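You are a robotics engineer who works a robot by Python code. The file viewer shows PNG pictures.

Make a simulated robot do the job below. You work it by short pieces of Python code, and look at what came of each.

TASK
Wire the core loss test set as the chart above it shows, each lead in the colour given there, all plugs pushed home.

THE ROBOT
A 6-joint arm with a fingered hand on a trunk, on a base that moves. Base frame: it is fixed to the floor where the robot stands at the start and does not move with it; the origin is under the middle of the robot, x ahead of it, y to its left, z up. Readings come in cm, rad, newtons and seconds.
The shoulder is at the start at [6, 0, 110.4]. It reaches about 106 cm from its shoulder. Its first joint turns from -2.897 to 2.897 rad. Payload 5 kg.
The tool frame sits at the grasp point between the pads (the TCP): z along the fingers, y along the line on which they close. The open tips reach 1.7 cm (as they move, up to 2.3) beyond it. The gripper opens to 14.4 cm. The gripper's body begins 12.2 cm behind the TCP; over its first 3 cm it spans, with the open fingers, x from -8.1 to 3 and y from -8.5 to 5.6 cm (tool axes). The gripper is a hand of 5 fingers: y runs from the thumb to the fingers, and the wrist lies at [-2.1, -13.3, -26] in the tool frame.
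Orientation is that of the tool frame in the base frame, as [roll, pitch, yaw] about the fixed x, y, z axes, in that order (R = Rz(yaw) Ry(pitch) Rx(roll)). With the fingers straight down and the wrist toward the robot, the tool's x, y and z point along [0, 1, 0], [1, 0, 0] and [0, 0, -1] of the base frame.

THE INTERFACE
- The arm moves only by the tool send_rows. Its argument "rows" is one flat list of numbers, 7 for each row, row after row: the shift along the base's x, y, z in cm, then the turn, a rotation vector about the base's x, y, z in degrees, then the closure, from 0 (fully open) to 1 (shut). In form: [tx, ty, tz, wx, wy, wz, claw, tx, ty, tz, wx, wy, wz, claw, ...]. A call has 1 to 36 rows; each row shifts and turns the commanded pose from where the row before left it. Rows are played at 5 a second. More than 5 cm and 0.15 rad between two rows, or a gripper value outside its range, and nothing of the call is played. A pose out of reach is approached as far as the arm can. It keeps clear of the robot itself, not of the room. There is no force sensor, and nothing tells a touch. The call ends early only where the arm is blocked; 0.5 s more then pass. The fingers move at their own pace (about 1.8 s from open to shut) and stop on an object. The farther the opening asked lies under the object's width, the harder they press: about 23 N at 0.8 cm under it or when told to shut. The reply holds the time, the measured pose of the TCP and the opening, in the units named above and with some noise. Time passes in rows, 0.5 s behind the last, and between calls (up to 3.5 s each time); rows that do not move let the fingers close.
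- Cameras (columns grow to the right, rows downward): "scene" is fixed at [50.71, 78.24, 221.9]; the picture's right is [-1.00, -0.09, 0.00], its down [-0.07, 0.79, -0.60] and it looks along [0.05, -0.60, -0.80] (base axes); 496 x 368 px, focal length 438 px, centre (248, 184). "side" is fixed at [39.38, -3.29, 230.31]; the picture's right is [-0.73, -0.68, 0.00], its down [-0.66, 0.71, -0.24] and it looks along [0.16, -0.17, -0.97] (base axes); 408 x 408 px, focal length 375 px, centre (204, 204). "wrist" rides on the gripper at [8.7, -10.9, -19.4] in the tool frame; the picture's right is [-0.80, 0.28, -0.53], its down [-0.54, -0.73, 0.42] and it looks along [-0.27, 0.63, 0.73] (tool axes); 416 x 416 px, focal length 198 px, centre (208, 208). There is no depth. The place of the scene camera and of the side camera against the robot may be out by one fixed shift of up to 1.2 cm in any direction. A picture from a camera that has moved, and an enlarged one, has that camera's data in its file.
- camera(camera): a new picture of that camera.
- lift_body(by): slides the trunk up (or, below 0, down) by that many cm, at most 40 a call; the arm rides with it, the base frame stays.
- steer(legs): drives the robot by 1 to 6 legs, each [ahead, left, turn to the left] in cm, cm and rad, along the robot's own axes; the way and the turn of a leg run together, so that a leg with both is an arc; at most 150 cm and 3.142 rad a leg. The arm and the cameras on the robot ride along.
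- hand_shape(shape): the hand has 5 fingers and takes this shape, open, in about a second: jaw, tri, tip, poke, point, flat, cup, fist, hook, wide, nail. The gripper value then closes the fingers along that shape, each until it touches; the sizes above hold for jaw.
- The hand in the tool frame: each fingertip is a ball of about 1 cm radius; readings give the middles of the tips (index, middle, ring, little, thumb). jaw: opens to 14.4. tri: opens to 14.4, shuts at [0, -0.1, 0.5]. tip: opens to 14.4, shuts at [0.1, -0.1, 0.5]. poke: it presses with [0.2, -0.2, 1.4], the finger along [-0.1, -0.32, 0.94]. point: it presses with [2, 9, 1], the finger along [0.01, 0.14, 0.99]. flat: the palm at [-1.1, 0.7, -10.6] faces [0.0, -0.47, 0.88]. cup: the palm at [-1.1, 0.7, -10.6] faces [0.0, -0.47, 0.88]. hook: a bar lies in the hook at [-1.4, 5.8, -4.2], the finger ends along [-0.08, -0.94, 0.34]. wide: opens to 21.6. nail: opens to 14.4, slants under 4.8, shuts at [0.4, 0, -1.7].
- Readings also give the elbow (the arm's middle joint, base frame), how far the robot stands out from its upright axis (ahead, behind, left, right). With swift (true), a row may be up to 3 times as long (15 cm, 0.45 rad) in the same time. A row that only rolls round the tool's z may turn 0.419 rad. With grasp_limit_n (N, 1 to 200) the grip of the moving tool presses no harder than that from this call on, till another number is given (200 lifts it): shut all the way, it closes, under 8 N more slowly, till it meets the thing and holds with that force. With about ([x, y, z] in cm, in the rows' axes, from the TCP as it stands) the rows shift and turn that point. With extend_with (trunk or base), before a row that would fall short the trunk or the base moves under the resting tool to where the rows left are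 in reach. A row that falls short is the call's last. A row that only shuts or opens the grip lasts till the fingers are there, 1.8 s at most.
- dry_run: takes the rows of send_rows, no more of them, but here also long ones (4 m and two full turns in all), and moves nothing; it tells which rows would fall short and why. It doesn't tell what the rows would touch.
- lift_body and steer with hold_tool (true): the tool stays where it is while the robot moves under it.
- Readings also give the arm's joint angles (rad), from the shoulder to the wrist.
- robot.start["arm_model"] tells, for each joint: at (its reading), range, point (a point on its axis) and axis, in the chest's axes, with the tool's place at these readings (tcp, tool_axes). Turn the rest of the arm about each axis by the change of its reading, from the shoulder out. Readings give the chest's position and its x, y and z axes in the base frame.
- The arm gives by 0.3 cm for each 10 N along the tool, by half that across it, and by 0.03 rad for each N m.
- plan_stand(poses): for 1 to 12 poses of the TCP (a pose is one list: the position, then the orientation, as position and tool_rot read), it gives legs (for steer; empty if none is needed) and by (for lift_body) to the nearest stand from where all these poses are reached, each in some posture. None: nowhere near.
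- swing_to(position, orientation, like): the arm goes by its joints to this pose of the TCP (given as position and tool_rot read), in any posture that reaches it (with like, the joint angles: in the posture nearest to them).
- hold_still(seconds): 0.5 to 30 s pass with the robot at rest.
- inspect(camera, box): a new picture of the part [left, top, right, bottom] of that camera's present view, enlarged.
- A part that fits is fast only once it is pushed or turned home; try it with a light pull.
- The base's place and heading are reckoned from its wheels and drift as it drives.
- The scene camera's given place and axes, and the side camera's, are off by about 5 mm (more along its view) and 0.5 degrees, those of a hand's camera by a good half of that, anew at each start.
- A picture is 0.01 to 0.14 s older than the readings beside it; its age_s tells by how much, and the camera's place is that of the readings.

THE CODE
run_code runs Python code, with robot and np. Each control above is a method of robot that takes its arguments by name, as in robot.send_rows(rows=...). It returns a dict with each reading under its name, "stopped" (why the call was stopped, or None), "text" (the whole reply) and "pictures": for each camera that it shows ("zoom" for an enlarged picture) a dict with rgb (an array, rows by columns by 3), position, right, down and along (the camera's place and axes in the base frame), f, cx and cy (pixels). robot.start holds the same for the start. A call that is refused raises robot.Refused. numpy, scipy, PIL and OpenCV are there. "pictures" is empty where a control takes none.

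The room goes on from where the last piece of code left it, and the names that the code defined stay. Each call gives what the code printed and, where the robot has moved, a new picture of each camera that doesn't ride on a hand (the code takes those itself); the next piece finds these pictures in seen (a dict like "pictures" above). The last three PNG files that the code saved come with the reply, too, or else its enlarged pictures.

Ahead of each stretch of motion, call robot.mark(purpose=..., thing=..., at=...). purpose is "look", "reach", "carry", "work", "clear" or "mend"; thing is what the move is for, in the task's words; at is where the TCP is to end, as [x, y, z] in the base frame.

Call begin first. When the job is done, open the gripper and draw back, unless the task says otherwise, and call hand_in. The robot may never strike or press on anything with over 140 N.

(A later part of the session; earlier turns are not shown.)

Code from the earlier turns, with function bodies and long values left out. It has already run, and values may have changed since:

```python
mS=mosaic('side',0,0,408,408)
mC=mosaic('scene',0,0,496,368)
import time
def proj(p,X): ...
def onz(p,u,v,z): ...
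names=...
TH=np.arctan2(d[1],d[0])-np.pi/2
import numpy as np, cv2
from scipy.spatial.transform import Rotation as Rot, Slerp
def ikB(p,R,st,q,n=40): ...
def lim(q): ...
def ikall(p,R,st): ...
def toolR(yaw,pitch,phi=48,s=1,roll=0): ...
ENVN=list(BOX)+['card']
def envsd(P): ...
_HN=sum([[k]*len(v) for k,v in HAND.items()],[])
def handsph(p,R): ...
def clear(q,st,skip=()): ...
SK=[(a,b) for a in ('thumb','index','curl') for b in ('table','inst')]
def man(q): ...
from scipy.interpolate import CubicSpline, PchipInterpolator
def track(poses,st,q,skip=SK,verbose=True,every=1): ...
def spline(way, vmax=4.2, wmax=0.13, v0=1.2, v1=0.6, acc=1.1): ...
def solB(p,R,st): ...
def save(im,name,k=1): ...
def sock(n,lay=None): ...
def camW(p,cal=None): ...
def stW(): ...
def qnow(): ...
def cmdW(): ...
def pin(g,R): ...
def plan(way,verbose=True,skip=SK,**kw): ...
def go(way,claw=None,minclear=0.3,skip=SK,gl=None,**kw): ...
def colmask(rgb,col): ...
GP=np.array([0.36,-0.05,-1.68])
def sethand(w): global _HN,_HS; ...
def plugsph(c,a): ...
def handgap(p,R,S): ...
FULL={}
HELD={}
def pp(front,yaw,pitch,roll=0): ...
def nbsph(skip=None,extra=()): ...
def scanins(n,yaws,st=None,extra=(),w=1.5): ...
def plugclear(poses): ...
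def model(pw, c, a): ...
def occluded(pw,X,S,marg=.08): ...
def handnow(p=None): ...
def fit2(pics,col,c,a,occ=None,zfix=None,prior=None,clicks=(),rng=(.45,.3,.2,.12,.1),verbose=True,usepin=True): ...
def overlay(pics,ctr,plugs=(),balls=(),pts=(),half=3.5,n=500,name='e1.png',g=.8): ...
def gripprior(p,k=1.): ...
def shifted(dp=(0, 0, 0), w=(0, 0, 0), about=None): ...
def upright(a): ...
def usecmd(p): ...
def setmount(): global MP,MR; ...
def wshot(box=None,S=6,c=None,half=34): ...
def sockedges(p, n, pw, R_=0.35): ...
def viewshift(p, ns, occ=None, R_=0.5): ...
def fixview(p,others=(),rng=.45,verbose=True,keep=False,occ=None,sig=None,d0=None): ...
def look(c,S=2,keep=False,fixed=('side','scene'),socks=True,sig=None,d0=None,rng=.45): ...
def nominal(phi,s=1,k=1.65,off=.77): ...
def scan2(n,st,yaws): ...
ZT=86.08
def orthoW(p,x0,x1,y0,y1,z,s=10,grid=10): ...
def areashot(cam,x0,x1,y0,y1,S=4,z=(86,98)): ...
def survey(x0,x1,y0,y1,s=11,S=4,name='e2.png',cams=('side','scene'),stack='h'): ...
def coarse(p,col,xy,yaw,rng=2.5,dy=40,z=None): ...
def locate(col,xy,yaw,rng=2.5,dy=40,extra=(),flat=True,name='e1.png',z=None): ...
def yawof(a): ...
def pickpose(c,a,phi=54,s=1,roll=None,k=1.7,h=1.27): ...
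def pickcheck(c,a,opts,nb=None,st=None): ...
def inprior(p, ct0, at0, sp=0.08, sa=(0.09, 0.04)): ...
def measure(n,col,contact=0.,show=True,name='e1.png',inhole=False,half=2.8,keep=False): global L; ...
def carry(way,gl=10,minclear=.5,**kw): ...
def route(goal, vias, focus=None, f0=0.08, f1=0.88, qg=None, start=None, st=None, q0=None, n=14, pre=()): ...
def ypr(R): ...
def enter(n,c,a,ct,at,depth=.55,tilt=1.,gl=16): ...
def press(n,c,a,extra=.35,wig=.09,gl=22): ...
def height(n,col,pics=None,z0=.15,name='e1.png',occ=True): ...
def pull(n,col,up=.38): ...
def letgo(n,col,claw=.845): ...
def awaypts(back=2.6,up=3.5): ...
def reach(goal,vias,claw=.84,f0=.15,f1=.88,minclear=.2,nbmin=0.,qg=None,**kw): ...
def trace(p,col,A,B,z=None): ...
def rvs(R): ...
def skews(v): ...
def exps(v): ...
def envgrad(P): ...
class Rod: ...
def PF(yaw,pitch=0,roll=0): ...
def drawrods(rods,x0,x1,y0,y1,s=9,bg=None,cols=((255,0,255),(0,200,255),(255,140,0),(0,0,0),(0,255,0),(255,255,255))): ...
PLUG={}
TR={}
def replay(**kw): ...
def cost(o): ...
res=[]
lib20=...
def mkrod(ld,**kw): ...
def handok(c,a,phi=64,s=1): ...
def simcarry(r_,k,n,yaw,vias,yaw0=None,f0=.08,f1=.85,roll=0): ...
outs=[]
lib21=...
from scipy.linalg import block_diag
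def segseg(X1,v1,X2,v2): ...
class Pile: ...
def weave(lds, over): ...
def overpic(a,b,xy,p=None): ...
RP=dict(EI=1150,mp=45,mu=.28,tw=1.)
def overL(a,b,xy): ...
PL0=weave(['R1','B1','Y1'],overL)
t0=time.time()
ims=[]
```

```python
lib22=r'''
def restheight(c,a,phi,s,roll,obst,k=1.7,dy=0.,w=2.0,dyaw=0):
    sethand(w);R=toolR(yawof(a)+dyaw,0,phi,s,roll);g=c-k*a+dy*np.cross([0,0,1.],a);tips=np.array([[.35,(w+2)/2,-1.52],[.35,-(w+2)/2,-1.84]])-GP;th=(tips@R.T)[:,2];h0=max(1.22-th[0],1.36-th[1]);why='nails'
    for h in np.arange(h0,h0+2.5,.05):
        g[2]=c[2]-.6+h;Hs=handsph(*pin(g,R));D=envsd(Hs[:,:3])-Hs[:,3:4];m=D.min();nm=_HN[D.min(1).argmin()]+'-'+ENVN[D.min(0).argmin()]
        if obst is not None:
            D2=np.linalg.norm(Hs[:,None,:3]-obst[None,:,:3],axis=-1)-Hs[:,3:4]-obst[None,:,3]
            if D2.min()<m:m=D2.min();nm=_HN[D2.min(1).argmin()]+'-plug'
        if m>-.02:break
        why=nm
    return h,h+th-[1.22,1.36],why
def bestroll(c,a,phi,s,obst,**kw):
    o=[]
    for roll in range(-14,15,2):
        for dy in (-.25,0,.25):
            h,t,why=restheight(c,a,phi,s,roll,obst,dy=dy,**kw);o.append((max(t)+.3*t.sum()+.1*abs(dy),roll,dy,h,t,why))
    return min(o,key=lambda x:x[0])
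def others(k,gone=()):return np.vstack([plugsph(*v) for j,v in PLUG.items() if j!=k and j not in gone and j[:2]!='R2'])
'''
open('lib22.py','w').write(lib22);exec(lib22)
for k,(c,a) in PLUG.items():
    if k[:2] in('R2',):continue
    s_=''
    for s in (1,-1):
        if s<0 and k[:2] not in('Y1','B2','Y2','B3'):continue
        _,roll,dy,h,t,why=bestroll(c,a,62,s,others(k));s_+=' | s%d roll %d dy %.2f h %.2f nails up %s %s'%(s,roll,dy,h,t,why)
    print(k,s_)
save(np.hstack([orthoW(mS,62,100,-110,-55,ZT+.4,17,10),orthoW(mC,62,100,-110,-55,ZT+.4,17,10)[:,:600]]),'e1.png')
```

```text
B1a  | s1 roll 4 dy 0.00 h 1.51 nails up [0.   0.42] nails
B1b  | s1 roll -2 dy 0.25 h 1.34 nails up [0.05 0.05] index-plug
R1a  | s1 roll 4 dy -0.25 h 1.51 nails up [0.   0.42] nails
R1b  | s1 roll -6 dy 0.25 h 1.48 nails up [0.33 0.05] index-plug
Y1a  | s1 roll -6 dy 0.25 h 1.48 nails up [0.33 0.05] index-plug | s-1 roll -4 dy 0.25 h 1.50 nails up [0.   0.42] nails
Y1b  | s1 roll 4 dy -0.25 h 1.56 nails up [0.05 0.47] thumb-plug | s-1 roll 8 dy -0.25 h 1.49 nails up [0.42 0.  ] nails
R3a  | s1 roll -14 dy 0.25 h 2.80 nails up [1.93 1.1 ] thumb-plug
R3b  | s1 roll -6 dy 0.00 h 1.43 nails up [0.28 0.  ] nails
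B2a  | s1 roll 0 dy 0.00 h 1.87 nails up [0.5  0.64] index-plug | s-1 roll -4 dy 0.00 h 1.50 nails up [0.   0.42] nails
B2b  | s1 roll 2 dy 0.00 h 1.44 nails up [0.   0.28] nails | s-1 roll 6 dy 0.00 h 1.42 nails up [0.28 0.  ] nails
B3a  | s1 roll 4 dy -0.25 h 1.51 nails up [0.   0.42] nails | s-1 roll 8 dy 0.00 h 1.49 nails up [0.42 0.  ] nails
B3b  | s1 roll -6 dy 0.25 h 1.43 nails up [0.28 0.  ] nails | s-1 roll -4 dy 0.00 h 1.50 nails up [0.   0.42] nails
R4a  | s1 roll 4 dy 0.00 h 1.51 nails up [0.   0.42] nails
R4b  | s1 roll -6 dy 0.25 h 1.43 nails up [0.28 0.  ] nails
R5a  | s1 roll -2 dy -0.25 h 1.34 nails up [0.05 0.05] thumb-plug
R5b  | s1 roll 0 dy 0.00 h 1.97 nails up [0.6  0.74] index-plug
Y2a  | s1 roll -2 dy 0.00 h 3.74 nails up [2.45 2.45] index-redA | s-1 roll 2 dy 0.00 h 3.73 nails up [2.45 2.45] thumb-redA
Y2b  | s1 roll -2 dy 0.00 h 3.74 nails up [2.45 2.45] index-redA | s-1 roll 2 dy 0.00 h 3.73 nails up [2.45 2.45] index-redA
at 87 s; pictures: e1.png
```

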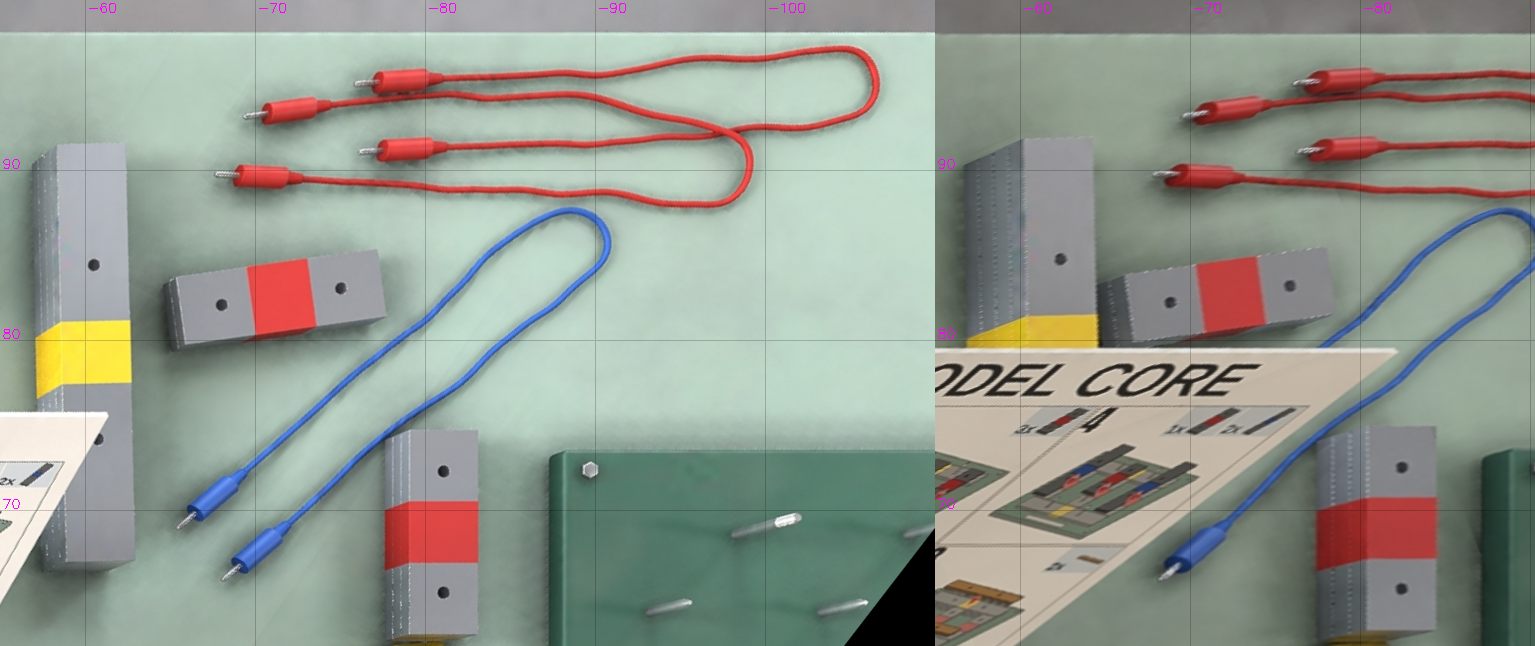

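```python
PR0=weave(['R5','R4','B3'],lambda a,b,xy:True);PR0.say()
t0=time.time();ims=[]
for ld,k,n,yaw,vias in (('R5',0,'CP1',235,[[90,-62,96],[84,-40,100]]),('R5',0,'CP2',235,[[90,-62,96],[84,-42,100]]),('R5',0,'WI-',82,[[90,-62,96],[84,-40,100],[83,-22,100]]),
   ('B3',1,'CS1',235,[[70,-64,95],[80,-46,99]]),('B3',1,'CS2',235,[[70,-64,95],[80,-48,99]]),('B3',1,'WU-',82,[[72,-62,95],[80,-46,100],[83,-30,100]])):
    p=PR0.copy();simcarry(p.use(ld),k,n,yaw,vias);print(ld,k,n,end=':');p.say();ims.append(drawrods(list(p.R.values()),60,102,-110,-10,5.5,cols=((255,0,0),(255,0,255),(0,0,255))))
print(time.time()-t0);save(np.vstack([np.hstack(ims[:3]),np.hstack(ims[3:])]),'e1.png')
nominal(68);sethand(1.6)
for n,yaws,st in (('CP1',(225,230,235,240,245),(15,-65,-TH,118)),('CS1',(230,240,250),(15,-65,-TH,118)),('WU-',(76,80,84),(18,3,-TH,117))):
    print(n);scanins(n,yaws,st,extra=names[8:])
```

```text
R5a [ 93.2 -70.6  86.6] 98 (1.9, 'curl-table')    R5b [ 89.6 -68.9  86.6] 87 (-0.9, 'thumb-redC')    R4a [ 95.1 -77.1  86.7] 94 (1.9, 'curl-table')    R4b [ 91.  -77.4  86.7] 93 (1.3, 'thumb-redC')    B3a [ 69.8 -66.4  86.6] 130 (1.4, 'curl-redC')    B3b [ 66.7 -69.   86.6] 131 (1.2, 'curl-redB')
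R5 0 CP1:    R5b [ 90.3 -73.2  86.7] -97 (0.0, 'index-redC')    R4a [ 95.  -77.1  86.7] 94 (1.9, 'curl-table')    R4b [ 91.  -77.4  86.7] 93 (1.3, 'thumb-redC')    B3a [ 69.8 -66.4  86.6] 130 (1.4, 'curl-redC')    B3b [ 66.7 -69.   86.6] 131 (1.2, 'curl-redB')
R5 0 CP2:    R5b [ 90.4 -73.2  86.7] -95 (0.0, 'index-redC')    R4a [ 95.  -77.1  86.7] 94 (1.9, 'curl-table')    R4b [ 91.  -77.4  86.7] 93 (1.3, 'thumb-redC')    B3a [ 69.8 -66.4  86.6] 130 (1.4, 'curl-redC')    B3b [ 66.7 -69.   86.6] 131 (1.2, 'curl-redB')
R5 0 WI-:    R5b [ 89.4 -68.3  86.6] -110 (-1.1, 'curl-yel')    R4a [ 95.  -77.1  86.7] 94 (1.9, 'curl-table')    R4b [ 91.  -77.4  86.7] 93 (1.3, 'thumb-redC')    B3a [ 69.8 -66.4  86.6] 130 (1.4, 'curl-redC')    B3b [ 66.7 -69.   86.6] 131 (1.2, 'curl-redB')
B3 1 CS1:    R5a [ 93.2 -70.6  86.6] 98 (1.9, 'curl-table')    R5b [ 89.6 -68.9  86.6] 87 (-0.9, 'thumb-redC')    R4a [ 95.1 -77.1  86.7] 94 (1.9, 'curl-table')    R4b [ 91.  -77.4  86.7] 93 (1.3, 'thumb-redC')    B3a [ 68.  -68.9  86.7] -159 (0.1, 'index-yel')
B3 1 CS2:    R5a [ 93.2 -70.6  86.6] 98 (1.9, 'curl-table')    R5b [ 89.6 -68.9  86.6] 87 (-0.9, 'thumb-redC')    R4a [ 95.1 -77.1  86.7] 94 (1.9, 'curl-table')    R4b [ 91.  -77.4  86.7] 93 (1.3, 'thumb-redC')    B3a [ 68.  -68.7  86.7] -159 (-0.1, 'index-yel')
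B3 1 WU-:    R5a [ 93.2 -70.6  86.6] 98 (1.9, 'curl-table')    R5b [ 89.6 -68.9  86.6] 87 (-0.9, 'thumb-redC')    R4a [ 95.1 -77.1  86.7] 94 (1.9, 'curl-table')    R4b [ 91.  -77.4  86.7] 93 (1.3, 'thumb-redC')    B3a [ 68.  -65.2  86.6] 178 (-1.8, 'index-yel')
44.51601839065552
CP1
225 lim 0.93 man 11 clear 1.2 fore-card arm 1.2 nb -1.0 thumb
230 lim 1.02 man 11 clear 2.0 thumb-coil arm 2.0 nb -0.7 thumb
235 lim 1.07 man 11 clear 1.6 thumb-coil arm 2.8 nb -0.8 thumb
240 lim 1.02 man 10 clear 1.3 thumb-coil arm 3.2 nb -0.7 thumb
245 lim 0.96 man 9 clear 0.9 thumb-coil arm 3.5 nb -0.5 thumb
CS1
230 lim 1.00 man 11 clear 1.0 cam-yel arm 6.8 nb 0.2 thumb
240 lim 1.03 man 10 clear 1.0 cam-yel arm 9.3 nb 0.8 thumb
250 lim 0.90 man 8 clear 0.6 thumb-coil arm 9.1 nb 0.4 curl
WU-
76 lim 0.75 man 11 clear 1.2 cam-inst arm 3.2 nb 0.1 thumb
80 lim 0.69 man 11 clear 2.3 palm-inst arm 2.6 nb 0.0 curl
84 lim 0.64 man 11 clear 1.4 wrist-card arm 1.4 nb -0.1 curl
at 87 s; pictures: e1.png
```

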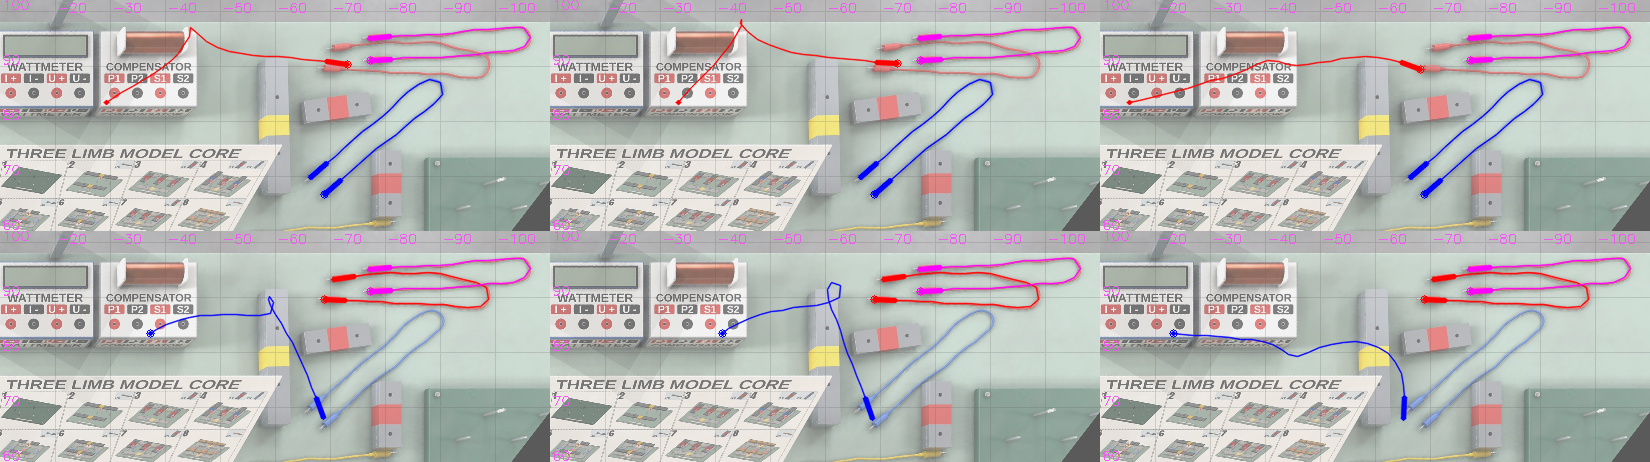

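```python
def tryik(p,R,st):
    o=[]
    for q in ikall(p,R,st):
        o.append('%s %s lim %.2f man %.0f c %.1f'%('A' if q[4]>0 else 'B',np.round(q[2:],1),lim(q),man(q),clear(q,st,SK)[0]))
    return ' | '.join(sorted(o))
sethand(2.2);c,a=PLUG['Y1a']
for st in ((10,-8),(10,10),(10,25),(10,40),(18,10)):
    g,R=pickpose(c,a,62,1);print('Y1a s+1',st,tryik(*pin(g,R),st+(-TH,117)))
c,a=PLUG['Y1b'];g,R=pickpose(c,a,58,-1);print('Y1b s-1',tryik(*pin(g,R),stW()))
nominal(68)
for st in ((10,-8),(10,10),(10,25),(10,40)):
    for yaw in (130,180,230):print('AI+ s+1',st,yaw,tryik(*pp(sock('AI+'),yaw,90),st+(-TH,117)))
for phi in (58,68):
    nominal(phi,-1);print('s-1',phi);scanins('AI+',(160,180,200,215,230))
print('G+');scanins('G+',(160,180,200,215,230))
```

```text
Y1a s+1 (10, -8) A [ 1.6 -0.6  1.8 -3. ] lim -0.04 man 10 c 2.3 | B [ 1.6 -2.6 -1.8  1.3] lim 0.28 man 10 c 2.3
Y1a s+1 (10, 10) A [ 1.7 -0.8  1.7  3.1] lim -0.13 man 11 c 2.3 | B [ 1.7 -2.9 -1.7  1. ] lim -0.01 man 11 c 2.3
Y1a s+1 (10, 25) A [ 1.7 -0.9  1.6  3. ] lim 0.00 man 11 c 2.3 | B [ 1.7 -3.1 -1.6  0.8] lim -0.23 man 11 c 2.3
Y1a s+1 (10, 40) A [ 1.5 -1.1  1.6  2.8] lim 0.19 man 10 c 2.3 | B [ 1.5  3.  -1.6  0.7] lim -0.17 man 10 c 2.3
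Y1a s+1 (18, 10) A [ 2.  -0.7  1.5 -3. ] lim -0.03 man 13 c 2.3 | B [ 2.  -2.9 -1.5  1. ] lim -0.09 man 13 c 2.3
Y1b s-1 A [ 2.3 -1.5  1.1  1.7] lim 0.24 man 12 c 6.0 | B [ 2.3  2.3 -1.1 -0.9] lim 0.24 man 12 c 6.1
AI+ s+1 (10, -8) 130 A [ 1.2 -2.   1.2  0.6] lim 0.86 man 9 c 2.5 | B [ 1.2  1.8 -1.2 -1.9] lim 0.97 man 9 c 2.5
AI+ s+1 (10, -8) 180 A [1.8 2.7 0.8 1.7] lim 0.12 man 10 c 2.7 | B [ 1.8  0.  -0.8 -1. ] lim 0.79 man 10 c 2.7
AI+ s+1 (10, -8) 230 A [1.3 1.1 1.4 2.3] lim 0.73 man 10 c -0.0 | B [ 1.3 -1.2 -1.4 -0.1] lim 0.99 man 10 c -0.0
AI+ s+1 (10, 10) 130 A [ 1.8 -2.4  1.1  1. ] lim 0.49 man 10 c 2.5 | B [ 1.8  1.4 -1.1 -1.5] lim 0.81 man 10 c 2.5
AI+ s+1 (10, 10) 180 A [2.  2.3 1.1 1.8] lim 0.55 man 10 c 2.7 | B [ 2.  -0.3 -1.1 -0.8] lim 0.55 man 10 c 2.7
AI+ s+1 (10, 10) 230 A [1.4 0.9 1.6 2.1] lim 0.90 man 10 c -0.0 | B [ 1.4 -1.3 -1.6 -0.1] lim 1.04 man 10 c -0.0
AI+ s+1 (10, 25) 130 A [ 2.  -2.7  1.1  1.2] lim 0.12 man 10 c 2.5 | B [ 2.   1.  -1.1 -1.3] lim 0.55 man 11 c 2.5
AI+ s+1 (10, 25) 180 A [2.  1.9 1.2 1.8] lim 0.53 man 11 c 2.7 | B [ 2.  -0.6 -1.2 -0.7] lim 0.53 man 11 c 2.7
AI+ s+1 (10, 25) 230 A [1.2 0.6 1.9 2. ] lim 0.98 man 9 c -0.0 | B [ 1.2 -1.4 -1.9  0. ] lim 0.98 man 9 c -0.0
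AI+ s+1 (10, 40) 130 A [2.1 3.1 1.1 1.4] lim -0.28 man 10 c 2.5 | B [ 2.1  0.6 -1.1 -1.1] lim 0.45 man 11 c 2.5
AI+ s+1 (10, 40) 180 A [1.9 1.5 1.3 1.9] lim 0.65 man 11 c 2.7 | B [ 1.9 -0.9 -1.3 -0.5] lim 0.65 man 11 c 2.7
AI+ s+1 (10, 40) 230 A [0.9 0.3 2.2 1.9] lim 0.68 man 7 c -0.0 | B [ 0.9 -1.3 -2.2  0.3] lim 0.68 man 6 c -0.0
s-1 58
160 no ik
180 lim 0.39 man 7 clear 3.0 curl-wh arm 11.1 nb 14.4 index
200 lim 0.87 man 10 clear 3.0 curl-wh arm 10.2 nb 13.2 index
215 lim 0.97 man 9 clear 3.0 curl-wh arm 9.8 nb 13.1 index
230 lim 0.84 man 8 clear 2.4 palm-inst arm 10.0 nb 11.5 palm
s-1 68
160 no ik
180 lim 0.50 man 7 clear 1.7 curl-wh arm 8.1 nb 14.4 index
200 lim 0.98 man 11 clear 1.7 curl-wh arm 7.1 nb 13.1 index
215 lim 0.95 man 11 clear 1.8 curl-wh arm 6.7 nb 12.9 index
230 lim 0.82 man 11 clear 1.2 palm-inst arm 7.0 nb 11.5 palm
G+
160 no ik
180 no ik
200 lim 0.77 man 8 clear 1.7 curl-wh arm 8.1 nb 23.2 index
215 lim 0.94 man 10 clear 1.8 curl-wh arm 8.1 nb 23.0 index
230 lim 1.02 man 9 clear 1.2 palm-inst arm 7.4 nb 20.8 palm
at 87 s; pictures: none, as the robot has not moved
```

```python
def seq(p,steps,show=True):
    p=p.copy();ims=[]
    for ld,k,n,yaw,vias in steps:
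        c,a=p.R[ld].plug(k);y0=yawof(a);y0=y0+360 if y0<-60 else y0
        simcarry(p.use(ld),k,n,yaw,vias,yaw0=y0)
        for r_ in p.R.values():r_.posts=r_.posts+([sock(n)+[0,0,.3]] if r_ is not p.R[ld] else [])
        print(ld,k,n,end=':');p.say();ims.append(drawrods(list(p.R.values()),40,100,-25,55,5,cols=((255,0,0),(0,0,255),(160,130,0))))
    return p,np.hstack(ims)
t0=time.time()
pA,iA=seq(PL0,[('Y1',0,'AI+',120,[[62,8,96],[77,28,99]]),('Y1',1,'G+',120,[[58,10,99],[74,36,103]]),('B1',1,'RS1',90,[[68,32,97],[79,8,101]]),('B1',0,'WU+',82,[[68,30,99],[79,2,104],[83,-14,102]])])
pB,iB=seq(PL0,[('R1',1,'MI',100,[[60,36,97],[78,20,99]]),('R1',0,'AO+',105,[[60,38,99],[78,29,101]]),('Y1',0,'AI+',120,[[62,8,96],[77,28,101]]),('Y1',1,'G+',120,[[58,10,99],[74,36,103]])])
print(time.time()-t0);save(np.vstack([iA,iB]),'e1.png')
```

```text
Y1 0 AI+:    R1a [51.5 42.9 86.7] 91 (1.9, 'curl-table')    R1b [47.8 42.8 86.7] 89 (1.9, 'curl-table')    B1a [63.5 42.9 86.6] 55 (1.0, 'curl-bl')    B1b [59.4 44.2 86.6] 53 (1.9, 'curl-table')    Y1b [50.5  5.7 86.6] -114 (1.9, 'curl-table')
Y1 1 G+:    R1a [48.2 42.9 86.7] 166 (1.9, 'curl-table')    R1b [46.6 42.8 86.7] 104 (1.9, 'curl-table')    B1a [63.5 42.9 86.7] 59 (1.0, 'curl-bl')    B1b [59.3 44.2 86.6] 50 (1.9, 'curl-table')
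B1 1 RS1:    R1a [48.4 43.2 86.6] 164 (1.9, 'curl-table')    R1b [45.6 42.6 86.6] 138 (1.9, 'curl-table')    B1a [65.6 39.8 86.6] 33 (0.7, 'curl-bl')
B1 0 WU+:    R1a [57.6 14.1 86.9] 163 (-9, 'tilted')    R1b [57.6 20.2 87.4] 147 (-9, 'tilted')
R1 1 MI:    R1a [53.1 41.7 86.6] 98 (1.1, 'curl-bl')    B1a [65.  41.7 86.7] 46 (0.9, 'curl-bl')    B1b [60.4 43.4 86.6] 77 (0.9, 'curl-bl')    Y1a [54.5  2.7 86.6] -103 (1.9, 'curl-table')    Y1b [50.8  4.4 86.7] -124 (1.9, 'curl-table')
R1 0 AO+:    B1a [63.8 42.1 86.6] 58 (0.8, 'curl-bl')    B1b [60.4 43.1 86.6] 78 (0.8, 'curl-bl')    Y1a [56.5  2.2 86.6] -85 (1.8, 'curl-table')    Y1b [52.9  3.5 86.6] -97 (1.9, 'curl-table')
Y1 0 AI+:    B1a [63.5 42.1 86.7] 56 (0.9, 'curl-bl')    B1b [59.4 44.1 86.6] 70 (1.1, 'curl-bl')    Y1b [50.2  6.4 86.6] -173 (1.9, 'curl-table')
Y1 1 G+:    B1a [60.4 44.5 86.8] 65 (1.4, 'curl-bl')    B1b [59.7 44.6 86.6] 66 (1.3, 'curl-bl')
116.19267344474792
at 87 s; pictures: e1.png
```

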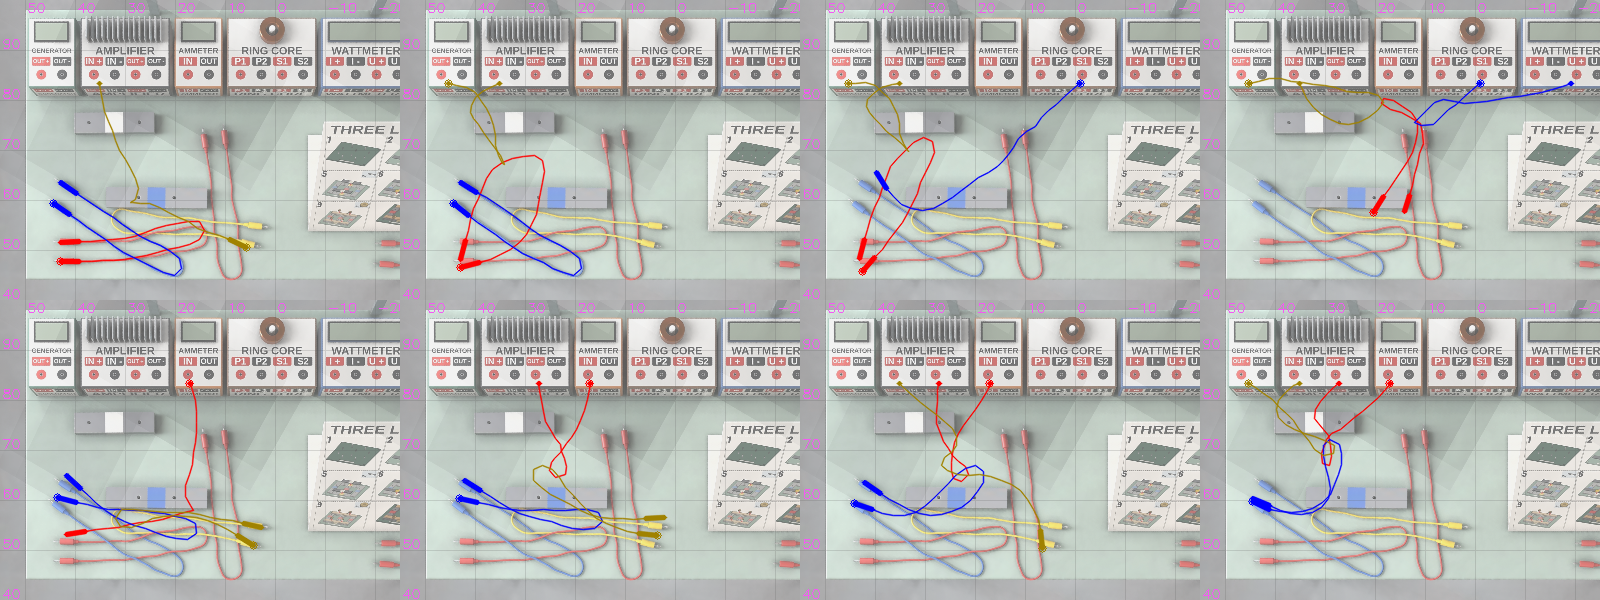

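```python
def simway(r_,k,way,settle=8):
    # way: (position, yaw, pitch)
    c,a=r_.plug(k);F0=r_.frame(k);y0=way[0][1];off=PF(y0,way[0][2]).T@F0;W=[]
    X=np.array([c]+[w[0] for w in way[1:]],float);A=np.array([w[1:3] for w in way],float);s=np.r_[0,np.cumsum(np.linalg.norm(np.diff(X,axis=0),axis=1)+.1*np.abs(np.diff(A,axis=0)).max(1))]
    u=np.linspace(0,s[-1],int(s[-1]/4)+2)[1:];Xi=PchipInterpolator(s,X)(u);Ai=PchipInterpolator(s,A)(u)
    return r_.move(k,[(x,PF(*a_)@off) for x,a_ in zip(Xi,Ai)],settle=settle)
def sideview(rods,y0,y1,z0=84,z1=150,s=4):
    im=np.full((int((z1-z0)*s),int((y1-y0)*s),3),235,np.uint8);cv2.line(im,(0,int((z1-ZT)*s)),(im.shape[1],int((z1-ZT)*s)),(90,140,90),1)
    for X,c in zip(rods,((255,0,0),(0,0,255),(160,130,0),(255,0,255),(0,160,160),(0,0,0))*3):
        X=X.nodes()[0] if isinstance(X,Rod) else X;cv2.polylines(im,[np.c_[(y1-X[:,1])*s,(z1-X[:,2])*s].astype(np.int32)],False,c,1,cv2.LINE_AA)
    return im
t0=time.time();ims=[];outs=[]
for way in ([(None,263,0),([55,4,94],255,0),([57,20,116],225,0),([58,38,134],200,0),([58,38,146],190,10)],
            [(None,263,0),([55,4,94],255,0),([56,10,120],225,0),([56,20,136],200,0),([56,22,146],190,10)]):
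    p=PL0.copy();simway(p.use('Y1'),0,way);p.say();outs.append(p)
    ims+=[drawrods(list(p.R.values()),34,100,-15,55,4,cols=((255,0,0),(0,0,255),(160,130,0))),sideview(list(p.R.values()),-15,55)]
print(time.time()-t0);save(np.hstack(ims),'e1.png')
```

```text
R1a [51.8 42.8 86.7] 87 (1.9, 'curl-table')    R1b [47.8 42.9 86.6] 90 (1.9, 'curl-table')    B1a [63.6 42.9 86.6] 55 (1.0, 'curl-bl')    B1b [59.4 44.2 86.6] 52 (1.9, 'curl-table')    Y1b [65.7 40.1 92.4] -59 (-9, 'tilted')
    R1a [51.8 42.8 86.6] 87 (1.9, 'curl-table')    R1b [47.7 42.8 86.6] 91 (1.9, 'curl-table')    B1a [63.5 42.9 86.6] 55 (1.0, 'curl-bl')    B1b [59.4 44.2 86.6] 54 (1.9, 'curl-table')    Y1b [63.7 24.1 92.4] -60 (-9, 'tilted')
22.67097306251526
at 87 s; pictures: e1.png
```

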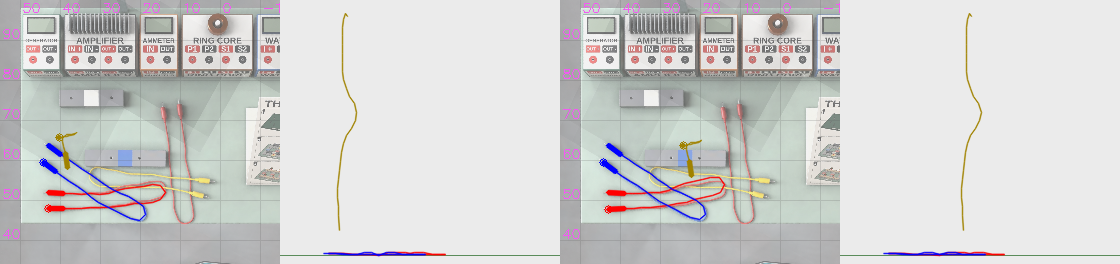

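```python
lib23=r'''
def armok(c,a,st,phi=64,s=1):
    sethand(2.2);g,R=pickpose(c,a,phi,s);q=solB(*pin(g,R),st)
    if q is None:return 'no ik'
    cl=clear(q,st,SK);return 'lim %.2f man %.0f clear %.1f %s-%s'%(lim(q),man(q),*cl)
def layway(spot,n,yaw0,yaw1,ztop=146,pitch0=10,bulge=0.):
    so=sock(n);s=np.array(spot,float);d=so[:2]-s;L=np.linalg.norm(d);d/=L;out=[]
    for f,z in ((0,140.5),(.12,136),(.4,126),(.72,113),(.95,101)):
        out.append((np.r_[s+d*L*f,z],yaw0+(yaw1-yaw0)*min(1,f*1.1),pitch0+(90-pitch0)*min(1,f*1.05)))
    return out+[(so+[0,0,2],yaw1,90),(so,yaw1,90)]
ENS=[dict(EI=1150,mp=45,mu=.28),dict(EI=1000,mp=35,mu=.35),dict(EI=1400,mp=60,mu=.22)]
def retune(r_,EI,mp,mu):
    r_=r_.copy();r_.K=r_.K*EI/r_.__dict__.get('EI',RP['EI']);r_.EI=EI;r_.w[[0,1,-2,-1]]=mp/2;r_.mu=mu;return r_
'''
open('lib23.py','w').write(lib23);exec(lib23)
hang=outs[1].R['Y1'];t0=time.time();res=[]
for n,spot,yh in (('G+',(52,8),190),('G+',(66,6),190),('AI+',(50,4),190),('AI+',(64,2),190),('AI+',(52,8),190)):
    for yaw1 in (115,):
        r_=hang.copy();simway(r_,0,[(None,190,10),(np.r_[spot[0]-4,spot[1],146],yh,10)],settle=15);off=r_.plug(1)[0][:2]-r_.plug(0)[0][:2]
        simway(r_,0,[(None,yh,10)]+layway(np.array(spot)-off,n,yh,yaw1),settle=20);c,a=r_.plug(1);print(n,spot,yaw1,r_.say(),handok(c,a),armok(c,a,(12,10,-TH,117)));res.append(r_)
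print(time.time()-t0);save(drawrods(res,40,100,-25,55,8),'e1.png')
nominal(68)
for st in ((10,-8),(12,10),(12,20)):
    print(st)
    for n in ('AI+','G+'):print('  ',n,[tryik(*pp(sock(n),yaw,90),st+(-TH,117)).split('B')[-1] for yaw in (105,120,135)])
    print('   hang',[tryik(*pp([56,22,146],yaw,10),st+(-TH,117)).split('B')[-1] for yaw in (230,190,150)])
```

```text
G+ (52, 8) 115 plug [56.2 10.2 86.6] yaw -140 pitch 9 apex [79.8 22.7 90.7] (0.3, 'curl-bl') lim 0.50 man 10 clear 0.3 curl-bl
G+ (66, 6) 115 plug [67.8  7.3 86.6] yaw -120 pitch 1 apex [84.6 21.4 98.1] (1.9, 'curl-table') lim 0.53 man 6 clear 1.9 index-bl
AI+ (50, 4) 115 plug [55.8  6.6 86.6] yaw -148 pitch -1 apex [80.6 14.5 87.5] (0.8, 'curl-bl') lim 0.52 man 10 clear 0.8 curl-bl
AI+ (64, 2) 115 plug [66.5  1.9 86.6] yaw -134 pitch 1 apex [87.3 13.8 92.6] (1.8, 'curl-table') lim 0.59 man 6 clear 3.1 palm-inst
AI+ (52, 8) 115 plug [55.4  8.5 86.6] yaw -152 pitch -1 apex [80.3 15.  87. ] (0.6, 'curl-bl') lim 0.56 man 11 clear 0.6 curl-bl
25.324411869049072
(10, -8)
   AI+ ['', ' [ 1.   2.  -1.3 -2. ] lim 0.84 man 7 c 2.3', ' [ 1.3  1.6 -1.1 -1.8] lim 1.02 man 9 c 2.8']
   G+ ['', '', ' [ 0.9  1.9 -1.1 -2.1] lim 0.78 man 6 c 4.4']
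   hang ['', ' [ 0.5 -1.1 -2.9 -2.8] lim -0.00 man 1 c 33.5', ' [ 1.1 -2.  -1.9 -3.1] lim -0.13 man 8 c 33.2']
(12, 10)
   AI+ [' [ 1.4  2.  -1.4 -1.7] lim 0.83 man 10 c 1.3', ' [ 1.7  1.7 -1.2 -1.6] lim 0.90 man 11 c 2.3', ' [ 1.9  1.2 -1.1 -1.4] lim 0.69 man 10 c 2.8']
   G+ [' [ 1.   2.2 -1.6 -1.9] lim 0.64 man 8 c 5.6', ' [ 1.4  1.9 -1.3 -1.8] lim 0.99 man 10 c 5.3', ' [ 1.6  1.5 -1.1 -1.6] lim 0.93 man 10 c 4.4']
   hang ['', '', ' [ 1.3 -1.7 -2.2  3. ] lim -0.01 man 8 c 33.2']
(12, 20)
   AI+ [' [ 1.6  1.8 -1.3 -1.6] lim 0.92 man 11 c 1.3', ' [ 1.9  1.4 -1.2 -1.5] lim 0.69 man 11 c 2.3', ' [ 2.1  1.  -1.1 -1.3] lim 0.51 man 11 c 2.8']
   G+ [' [ 1.4  2.  -1.4 -1.7] lim 0.83 man 10 c 5.6', ' [ 1.7  1.7 -1.2 -1.6] lim 0.90 man 11 c 5.3', ' [ 1.9  1.2 -1.1 -1.4] lim 0.69 man 10 c 4.4']
   hang ['', '', ' [ 1.2 -1.4 -2.5  3. ] lim -0.03 man 7 c 33.2']
at 87 s; pictures: e1.png
```

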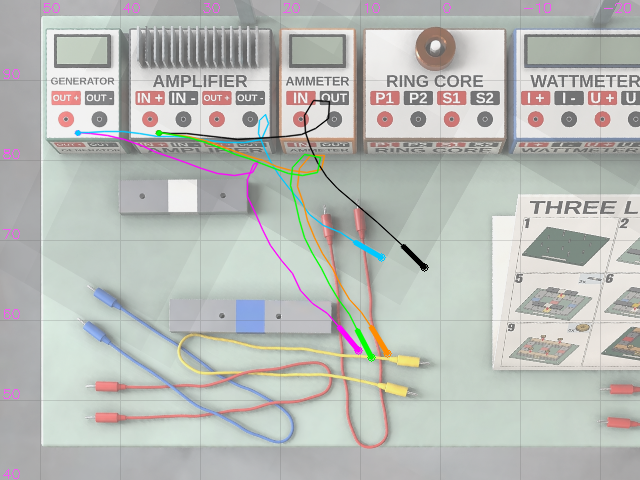

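```python
lib24=r'''
def chain(keys,focus,start=None,st=None,q0=None):
    # keys: (goal pose, vias, f0, f1); each leg turns by joint interpolation
    way=[];start=start or cmdW();st=st or stW();q=ikB(*start,st,qnow() if q0 is None else q0)[0]
    for goal,vias,f0,f1 in keys:
        qg=solB(*goal,st);w=route(goal,vias,focus,f0,f1,qg,start,st,q,n=12);way+=w;start=goal;q=qg
    return way
def simposes(r_,k,poses,settle=15):
    # drive the held plug with tool poses
    c,a=r_.plug(k);F0=r_.frame(k);off=(poses[0][1]@HELD['F']).T@F0
    return r_.move(k,[(p+R@HELD['ct'],R@HELD['F']@off) for p,R in poses[1:]],settle=settle)
def vet(way,start=None,st=None,q0=None,**kw):
    st=st or stW();start=start or cmdW();poses=spline([start]+list(way),**kw);q=solB(*start,st) if q0 is None else q0;i=track(poses,st,q,verbose=False)
    print('no ik' if i is None else 'n %d lim %.2f man %.1f jump %.2f clear %s'%(i['n'],i['lim'],i['man'],i['jump'],i['clear']),'seated',min(min(handgap(*P_,nbsph()).values()) for P_ in poses));return poses
'''
open('lib24.py','w').write(lib24);exec(lib24)
cY,aY=locate('y',PLUG['Y1a'][0][:2]-1.3*PLUG['Y1a'][1][:2],-97,1.5,16);cN,aN=locate('y',PLUG['Y1b'][0][:2]-1.3*PLUG['Y1b'][1][:2],-105,1.5,16,name=None)
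g,Rg=pickpose(cY,aY,62,1,-5,k=1.8,h=1.3);g+=.2*np.cross([0,0,1.],aY);sethand(2.1)
wayR=route(pin(g+[0,0,3],Rg),[[60,16,104],g+[.5,2,11]],f0=0,f1=.85,n=24);vet(wayR)
nominal(66,k=1.8,off=.7);sethand(.9);P0_=pin(g+[0,0,2],Rg);so=sock('AI+')
for yh,ph in ((190,70),(170,75),(150,80)):print(yh,ph,tryik(*pp([57,20,145],yh,ph),stW()).split('B')[-1],tryik(*pp([62,4,141],yh,ph),stW()).split('B')[-1])
wayL=chain([(pp([57,19,144.5],180,70),[[55.5,5,97],[56,11,120]],.05,1)],HELD['ct'],start=P0_);pl=vet(wayL,P0_);print([ypr(R) for p,R in wayL])
p=PL0.copy();simposes(p.use('Y1'),0,[pin(g,Rg),P0_]+wayL);p.say();hang=p.R['Y1'];print(hang.plug(1)[0]-hang.plug(0)[0])
```

```text
plug c [55.03  3.05 86.7 ] yaw -107.1 pitch 0.0 n [70, 44] inl 114 tip sd [0.02 0.01 0.03] ang sd [0.32 0.52]
plug c [51.18  4.09 86.71] yaw -113.3 pitch 0.1 n [71, 69] inl 140 tip sd [0.01 0.01 0.03] ang sd [0.29 0.5 ]
no ik seated 14.88
190 70  [ 1.7 -2.3 -1.2  1.8] lim 0.60 man 9 c 34.0  [ 1.7 -1.8 -1.5  1.4] lim 0.83 man 11 c 31.2
170 75  [ 1.8 -3.  -0.9  2.4] lim -0.18 man 7 c 34.0  [ 1.9 -2.3 -1.   1.6] lim 0.59 man 7 c 31.6
150 80  [ 1.7  2.6 -1.2 -3. ] lim -0.05 man 10 c 34.0  [ 2.   3.  -0.7  2.5] lim -0.15 man 5 c 31.9
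no ik seated 15.52
[(-103, -7, 0), (-89, -20, 14), (-64, -37, 27), (-29, -58, 29), (3, -72, 13), (24, -60, -17), (42, -36, -50), (-256, -11, -76), (-180, 14, -58), (-172, 37, -33), (-175, 56, -13), (-180, 70, 0)]
    R1a [51.8 42.4 86.7] 89 (1.9, 'curl-table')    R1b [47.7 42.3 86.6] 92 (1.9, 'curl-table')    B1a [63.5 42.9 86.6] 55 (1.0, 'curl-bl')    B1b [59.4 44.3 86.6] 54 (1.9, 'curl-table')    Y1b [63.2 23.1 96.1] -28 (-9, 'tilted')
[  6.21   4.11 -48.3 ]
at 87 s; pictures: e1.png
```

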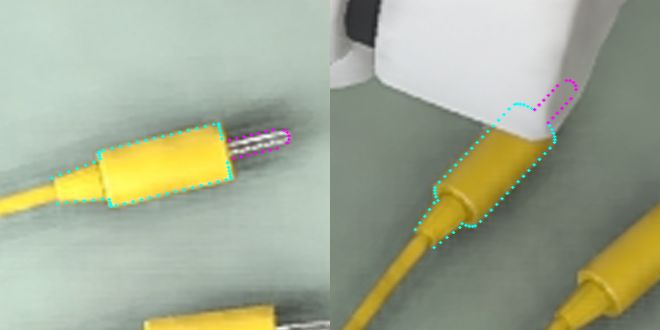

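```python
st=stW();print(qnow(),tryik(*pin(g,Rg),st),'||',tryik(*pin(g+[0,0,3],Rg),st))
q=qnow()
for p_,R_ in wayR[::2]:
    q,ok=ikB(p_,R_,st,q);print(ok,q,round(man(q),1),np.round(p_+R_@GP,0),np.round(R_[:,2],2))
```

```text
[-0.48  0.22  2.02  2.49 -0.85 -1.19] A [ 1.5 -0.5  1.9 -3. ] lim -0.02 man 10 c 1.4 | B [ 1.5 -2.4 -1.9  1.4] lim 0.46 man 9 c 1.4 || A [ 1.5 -0.6  2.  -3. ] lim -0.05 man 10 c 3.9 | B [ 1.5 -2.4 -2.   1.4] lim 0.49 man 9 c 3.9
True [-0.53  0.2   2.08  2.34 -0.91 -1.03] 9.7 [ 63.  23. 104.] [ 0.1  -0.01 -0.99]
True [-0.63  0.21  2.23  2.   -1.11 -0.61] 10.9 [ 62.  21. 104.] [ 0.35 -0.15 -0.93]
True [-0.71  0.31  2.42  1.72 -1.49 -0.1 ] 10.6 [ 61.  18. 104.] [ 0.65 -0.2  -0.73]
True [-0.6   0.57  2.58  1.59 -2.2   0.56] 6.6 [ 60.  16. 104.] [ 0.9  -0.06 -0.43]
False [-0.03  0.82  2.59  1.51 -3.38  1.29] 1.9 [ 59.  14. 104.] [ 0.94  0.3  -0.17]
True [ 0.46  0.81  2.35  0.77 -3.73  1.43] 6.6 [ 58.  12. 103.] [ 0.7   0.7  -0.15]
True [ 0.52  0.72  2.05  0.49 -4.07  2.01] 11.2 [ 57.  10. 102.] [ 0.28  0.88 -0.39]
True [ 0.39  0.68  1.78  0.14 -4.15  2.43] 11.1 [ 57.   8. 100.] [-0.09  0.68 -0.73]
True [ 0.2   0.7   1.6  -0.19 -4.16  2.77] 10.2 [56.  7. 98.] [-0.27  0.24 -0.93]
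True [ 0.02  0.76  1.5  -0.47 -4.16  3.04] 9.6 [56.  6. 97.] [-0.26 -0.2  -0.94]
True [-0.06  0.83  1.48 -0.61 -4.19  3.2 ] 9.5 [56.  5. 94.] [-0.21 -0.43 -0.88]
True [-0.06  0.87  1.48 -0.58 -4.25  3.22] 9.6 [56.  5. 92.] [-0.21 -0.43 -0.88]
at 87 s; pictures: none, as the robot has not moved
```

```python
lib25=r'''
R00=toolR(0,0,90)
def zxy(R):return Rot.from_matrix(R@R00.T).as_euler('ZXY',degrees=True)
def unzxy(e):return Rot.from_euler('ZXY',e,degrees=True).as_matrix()@R00
def route2(goal,vias,focus=None,f0=.08,f1=.88,start=None,st=None,q0=None,n=16,turn=None,minclear=.3,verbose=True,bumps=((0,0),(-20,0),(20,0),(0,-25),(0,25),(-40,0),(40,0),(-20,25),(20,-25),(20,25),(-20,-25))):
    focus=GP if focus is None else focus;st=st or stW();p0,R0=start or cmdW();p1,R1=goal
    q0=ikB(p0,R0,st,qnow() if q0 is None else q0)[0]
    X=np.array([p0+R0@focus]+[np.asarray(v,float) for v in vias]+[p1+R1@focus]);s=np.r_[0,np.cumsum(np.linalg.norm(np.diff(X,axis=0),axis=1)+1e-3)];s/=s[-1];cv=PchipInterpolator(s,X)
    e0,e1=zxy(R0),zxy(R1);d=e1-e0;d[0]=(d[0]+180)%360-180;best=None;why=[]
    for dy in ([d[0]]+([d[0]-360*np.sign(d[0])] if abs(d[0])>100 else []) if turn is None else [d[0] if np.sign(d[0])==turn else d[0]+360*turn]):
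        for br,by in bumps:
            out=[]
            for u in np.linspace(0,1,n+1)[1:]:
                v=np.clip((u-f0)/(f1-f0),0,1);v=.5*v+.5*v*v*(3-2*v);b=np.sin(np.pi*v);R=unzxy(e0+v*np.r_[dy,d[1:]]+b*np.array([by,br,0]));out.append((cv(u)-R@focus,R))
            poses=spline([(p0,R0)]+out);i=track(poses,st,q0,verbose=False,every=2)
            if i is None:why.append('ik');continue
            if i['lim']<.08 or i['clear'][0]<minclear or i['man']<2.5:why.append((i['lim'],i['man'],i['clear']));continue
            c=np.maximum(np.abs(np.diff(i['qs'],axis=0)).max(1)/.2,1).sum()+20/i['man']+3/(i['clear'][0]+.5)+1/i['lim']
            if best is None or c<best[0]:best=(c,out,i,(dy,br,by))
            if (br,by)==(0,0) and i['man']>5.5 and i['lim']>.25 and i['jump']<.3:break
        if best is not None:break
    if best is None:raise RuntimeError('no route: %s'%why)
    i=best[2]
    if verbose:print('route turn %.0f bump %d %d'%best[3],'n',i['n'],'lim',i['lim'],'man',i['man'],'jump',i['jump'],'clear',i['clear'],'q',i['q'])
    route2.q=i['q'];return best[1]
def reach(goal,vias,claw=.84,f0=.15,f1=.88,minclear=.2,nbmin=0.,turn=None,**kw):
    sethand(2.2);way=route2(goal,vias,f0=f0,f1=f1,n=24,turn=turn,minclear=minclear);poses,info=plan(way,verbose=False,**kw)
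    nb=min(min(handgap(*P_,nbsph()).values()) for P_ in poses);print('seated plugs',nb)
    if nb<nbmin:raise RuntimeError('too close to seated plugs')
    return go(way,claw=claw,minclear=minclear,**kw)
'''
open('lib25.py','w').write(lib25);exec(lib25)
sethand(2.1);wayR=route2(pin(g+[0,0,3],Rg),[[60,16,104],g+[.5,2,11]],f0=0,f1=.85,n=24);qP=route2.q
sethand(.9);wayL=route2(pp([57,17,144.5],195,70),[[55.5,5,97],[56,10,120]],HELD['ct'],.05,1,P0_,q0=qP);qH=route2.q;print([ypr(R) for p,R in wayL[::2]])
p=PL0.copy();simposes(p.use('Y1'),0,[pin(g,Rg),P0_]+wayL);p.say();hang=p.R['Y1'];off=hang.plug(1)[0]-hang.plug(0)[0];print(off)
res=[]
for spot in ((66,3),(68,6)):
    s_=np.array(spot)-off[:2];w1_=route2(pp(np.r_[s_,140],190,72),[],HELD['ct'],0,1,wayL[-1],q0=qH,n=4)
    d=so[:2]-s_;w2_=route2(pp(so+[0,0,1.8],122,90),[np.r_[s_+d*f,z] for f,z in ((.1,134),(.38,125),(.7,113),(.95,100))],HELD['ct'],.1,.9,w1_[-1],q0=route2.q)
    for e in ENS:
        r_=retune(hang,**e);simposes(r_,0,[wayL[-1]]+w1_+w2_+[pp(so,122,90)],25);c,a=r_.plug(1);print(spot,r_.say(),handok(c,a),armok(c,a,stW()));res.append(r_)
save(drawrods(res,40,100,-25,55,8),'e1.png')
```

```text
Traceback (most recent call last):
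  File "code81", line 34, in <module>
    sethand(2.1);wayR=route2(pin(g+[0,0,3],Rg),[[60,16,104],g+[.5,2,11]],f0=0,f1=.85,n=24);qP=route2.q
                      ~~~~~~^^^^^^^^^^^^^^^^^^^^^^^^^^^^^^^^^^^^^^^^^^^^^^^^^^^^^^^^^^^^^^
RuntimeError: no route: [(np.float64(-1.11), np.float64(9.1), (np.float64(3.9), 'curl', 'bl', 28)), (np.float64(-1.13), np.float64(6.9), (np.float64(3.9), 'curl', 'bl', 28)), (np.float64(-1.1), np.float64(9.2), (np.float64(3.9), 'curl', 'bl', 29)), (np.float64(-1.11), np.float64(9.1), (np.float64(3.9), 'curl', 'bl', 28)), (np.float64(-1.11), np.float64(9.1), (np.float64(3.9), 'curl', 'bl', 28)), 'ik', (np.float64(-1.1), np.float64(9.2), (np.float64(3.9), 'curl', 'bl', 32)), (np.float64(-1.11), np.float64(8.3), (np.float64(3.9), 'curl', 'bl', 28)), (np.float64(-1.11), np.float64(9.2), (np.float64(3.9), 'curl', 'bl', 30)), (np.float64(-1.1), np.float64(9.2), (np.float64(3.9), 'curl', 'bl', 29)), (np.float64(-1.4), np.float64(3.1), (np.float64(3.9), 'curl', 'bl', 28)), (np.float64(-1.86), np.float64(2.1), (np.float64(3.9), 'curl', 'bl', 28)), (np.float64(0.09), np.float64(1.7), (np.float64(-0.2), 'wrist', 'card', 16)), (np.float64(-1.86), np.float64(5.7), (np.float64(3.9), 'curl', 'bl', 28)), (np.float64(-1.86), np.float64(1.9), (np.float64(3.3), 'wrist', 'card', 16)), (np.float64(-1.86), np.float64(2.4), (np.float64(3.9), 'curl', 'bl', 29)), (np.float64(-0.05), np.float64(4.6), (np.float64(-4.5), 'wrist', 'card', 18)), (np.float64(-1.86), np.float64(7.6), (np.float64(3.9), 'curl', 'bl', 30)), (np.float64(0.16), np.float64(1.0), (np.float64(1.5), 'wrist', 'card', 16)), (np.float64(-1.86), np.float64(6.3), (np.float64(3.9), 'curl', 'bl', 29)), (np.float64(-1.86), np.float64(5.2), (np.float64(3.9), 'curl', 'bl', 29)), (np.float64(-0.01), np.float64(3.1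), (np.float64(-1.3), 'wrist', 'card', 18))]
at 87 s; pictures: none, as the robot has not moved
```

```python
lib25=lib25.replace("bumps=((0,0),(-20,0),(20,0),(0,-25),(0,25),(-40,0),(40,0),(-20,25),(20,-25),(20,25),(-20,-25))","bumps=((0,0,0),(-20,0,0),(20,0,0),(0,-25,0),(0,25,0),(0,0,-22),(0,0,22),(-40,0,0),(40,0,0),(-20,25,0),(20,-25,0),(20,25,0),(-20,-25,0),(20,0,-22),(-20,0,-22),(20,0,22),(-20,0,22))")
lib25=lib25.replace("for br,by in bumps:","for br,by,bp in bumps:").replace("b*np.array([by,br,0])","b*np.array([by,br,bp])").replace("(dy,br,by))","(dy,br,by,bp))").replace("(br,by)==(0,0)","(br,by,bp)==(0,0,0)").replace("bump %d %d'","bump %d %d %d'")
lib25=lib25.replace("why.append((i['lim'],i['man'],i['clear']))","why.append('%.2f/%.1f/%.1f %s-%s@%d'%(i['lim'],i['man'],*i['clear']))")
open('lib25.py','w').write(lib25);exec(lib25)
sethand(2.1);wayR=route2(pin([59,23,101],toolR(125,-3,62)),[],f0=0,f1=1,n=6,turn=1)
wayR+=route2(pin(g+[0,0,3],Rg),[[56,18,100],g+[0,3,9]],f0=0,f1=.85,n=12,start=wayR[-1],q0=route2.q,turn=1);qP=route2.q;vet(wayR,q0=qnow())
sethand(.9);wayL=route2(pp([57,17,144.5],195,70),[[55.5,5,97],[56,10,120]],HELD['ct'],.05,1,P0_,q0=qP);qH=route2.q;print([ypr(R) for p,R in wayL[::2]])
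p=PL0.copy();simposes(p.use('Y1'),0,[pin(g,Rg),P0_]+wayL);p.say();hang=p.R['Y1'];off=hang.plug(1)[0]-hang.plug(0)[0];print(off)
res=[]
for spot in ((66,3),(68,6)):
    s_=np.array(spot)-off[:2];w1_=route2(pp(np.r_[s_,140],190,72),[],HELD['ct'],0,1,wayL[-1],q0=qH,n=4)
    d=so[:2]-s_;w2_=route2(pp(so+[0,0,1.8],122,90),[np.r_[s_+d*f,z] for f,z in ((.1,134),(.38,125),(.7,113),(.95,100))],HELD['ct'],.1,.9,w1_[-1],q0=route2.q)
    for e in ENS:
        r_=retune(hang,**e);simposes(r_,0,[wayL[-1]]+w1_+w2_+[pp(so,122,90)],25);c,a=r_.plug(1);print(spot,r_.say(),handok(c,a),armok(c,a,stW()));res.append(r_)
save(drawrods(res,40,100,-25,55,8),'e1.png')
```

```text
route turn 53 bump -20 25 0 n 16 lim 0.14 man 3.1 jump 0.62 clear (np.float64(12.4), 'index', 'bl', 15) q [ 0.02  0.26  2.2  -1.54 -0.74  2.  ]
route turn 128 bump 0 0 0 n 22 lim 0.37 man 8.2 jump 0.11 clear (np.float64(3.9), 'curl', 'bl', 21) q [-0.06  0.89  1.47 -2.38 -2.    1.42]
n 34 lim 0.14 man 3.1 jump 0.65 clear (np.float64(3.9), 'curl', 'bl', 33) seated 14.88
route turn -58 bump 0 0 0 n 19 lim 0.5 man 9.2 jump 0.11 clear (np.float64(4.4), 'curl', 'bl', 0) q [ 0.02 -0.36  1.68 -2.05 -1.33  1.6 ]
[(-107, -3, -5), (-113, 3, -4), (-120, 13, -4), (-129, 25, -3), (-139, 37, -2), (-148, 48, -1), (-156, 59, -1), (-163, 67, 0)]
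    R1a [51.8 42.8 86.7] 88 (1.9, 'curl-table')    R1b [47.8 42.8 86.6] 91 (1.9, 'curl-table')    B1a [63.5 42.9 86.6] 55 (1.0, 'curl-bl')    B1b [59.4 44.3 86.6] 54 (1.9, 'curl-table')    Y1b [61.8 22.6 96.2] -2 (-9, 'tilted')
[  4.77   5.64 -48.3 ]
route turn -5 bump 0 0 0 n 9 lim 0.78 man 10.1 jump 0.11 clear (np.float64(29.5), 'thumb', 'card', 8) q [ 0.63 -0.33  1.78 -1.66 -1.68  1.25]
route turn -68 bump -20 25 0 n 22 lim 0.32 man 6.5 jump 0.43 clear (np.float64(2.7), 'index', 'fins', 21) q [-0.6   1.16  1.    2.03 -1.3  -2.01]
(66, 3) plug [69.8  5.7 86.5] yaw -135 pitch 7 apex [91.6 16.4 92.5] (0.8, 'palm-inst') lim 0.36 man 2 clear 0.8 fore-chart
(66, 3) plug [69.7  5.7 86.6] yaw -135 pitch 6 apex [91.5 17.1 92.5] (0.9, 'palm-inst') lim 0.39 man 3 clear 0.9 palm-inst
(66, 3) plug [70.3  6.2 86.5] yaw -140 pitch 14 apex [92.6 16.4 92.4] (0.0, 'palm-inst') lim 0.40 man 2 clear 0.0 palm-inst
route turn -5 bump 0 0 0 n 8 lim 0.8 man 10.2 jump 0.1 clear (np.float64(29.4), 'thumb', 'card', 7) q [ 0.52 -0.3   1.76 -1.73 -1.57  1.26]
route turn -68 bump -20 25 0 n 21 lim 0.36 man 6.5 jump 0.45 clear (np.float64(2.7), 'index', 'fins', 20) q [-0.6   1.16  1.    2.03 -1.3  -2.01]
(68, 6) plug [71.4  8.5 86.5] yaw -134 pitch 16 apex [93.7 17.7 92.2] (-9, 'tilted') no ik
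(68, 6) plug [71.3  8.4 86.6] yaw -135 pitch 15 apex [93.7 17.9 92.3] (-9, 'tilted') no ik
(68, 6) plug [71.9  9.1 86.5] yaw -143 pitch 24 apex [95.  17.8 92.1] (-9, 'tilted') no ik
at 87 s; pictures: e1.png
```

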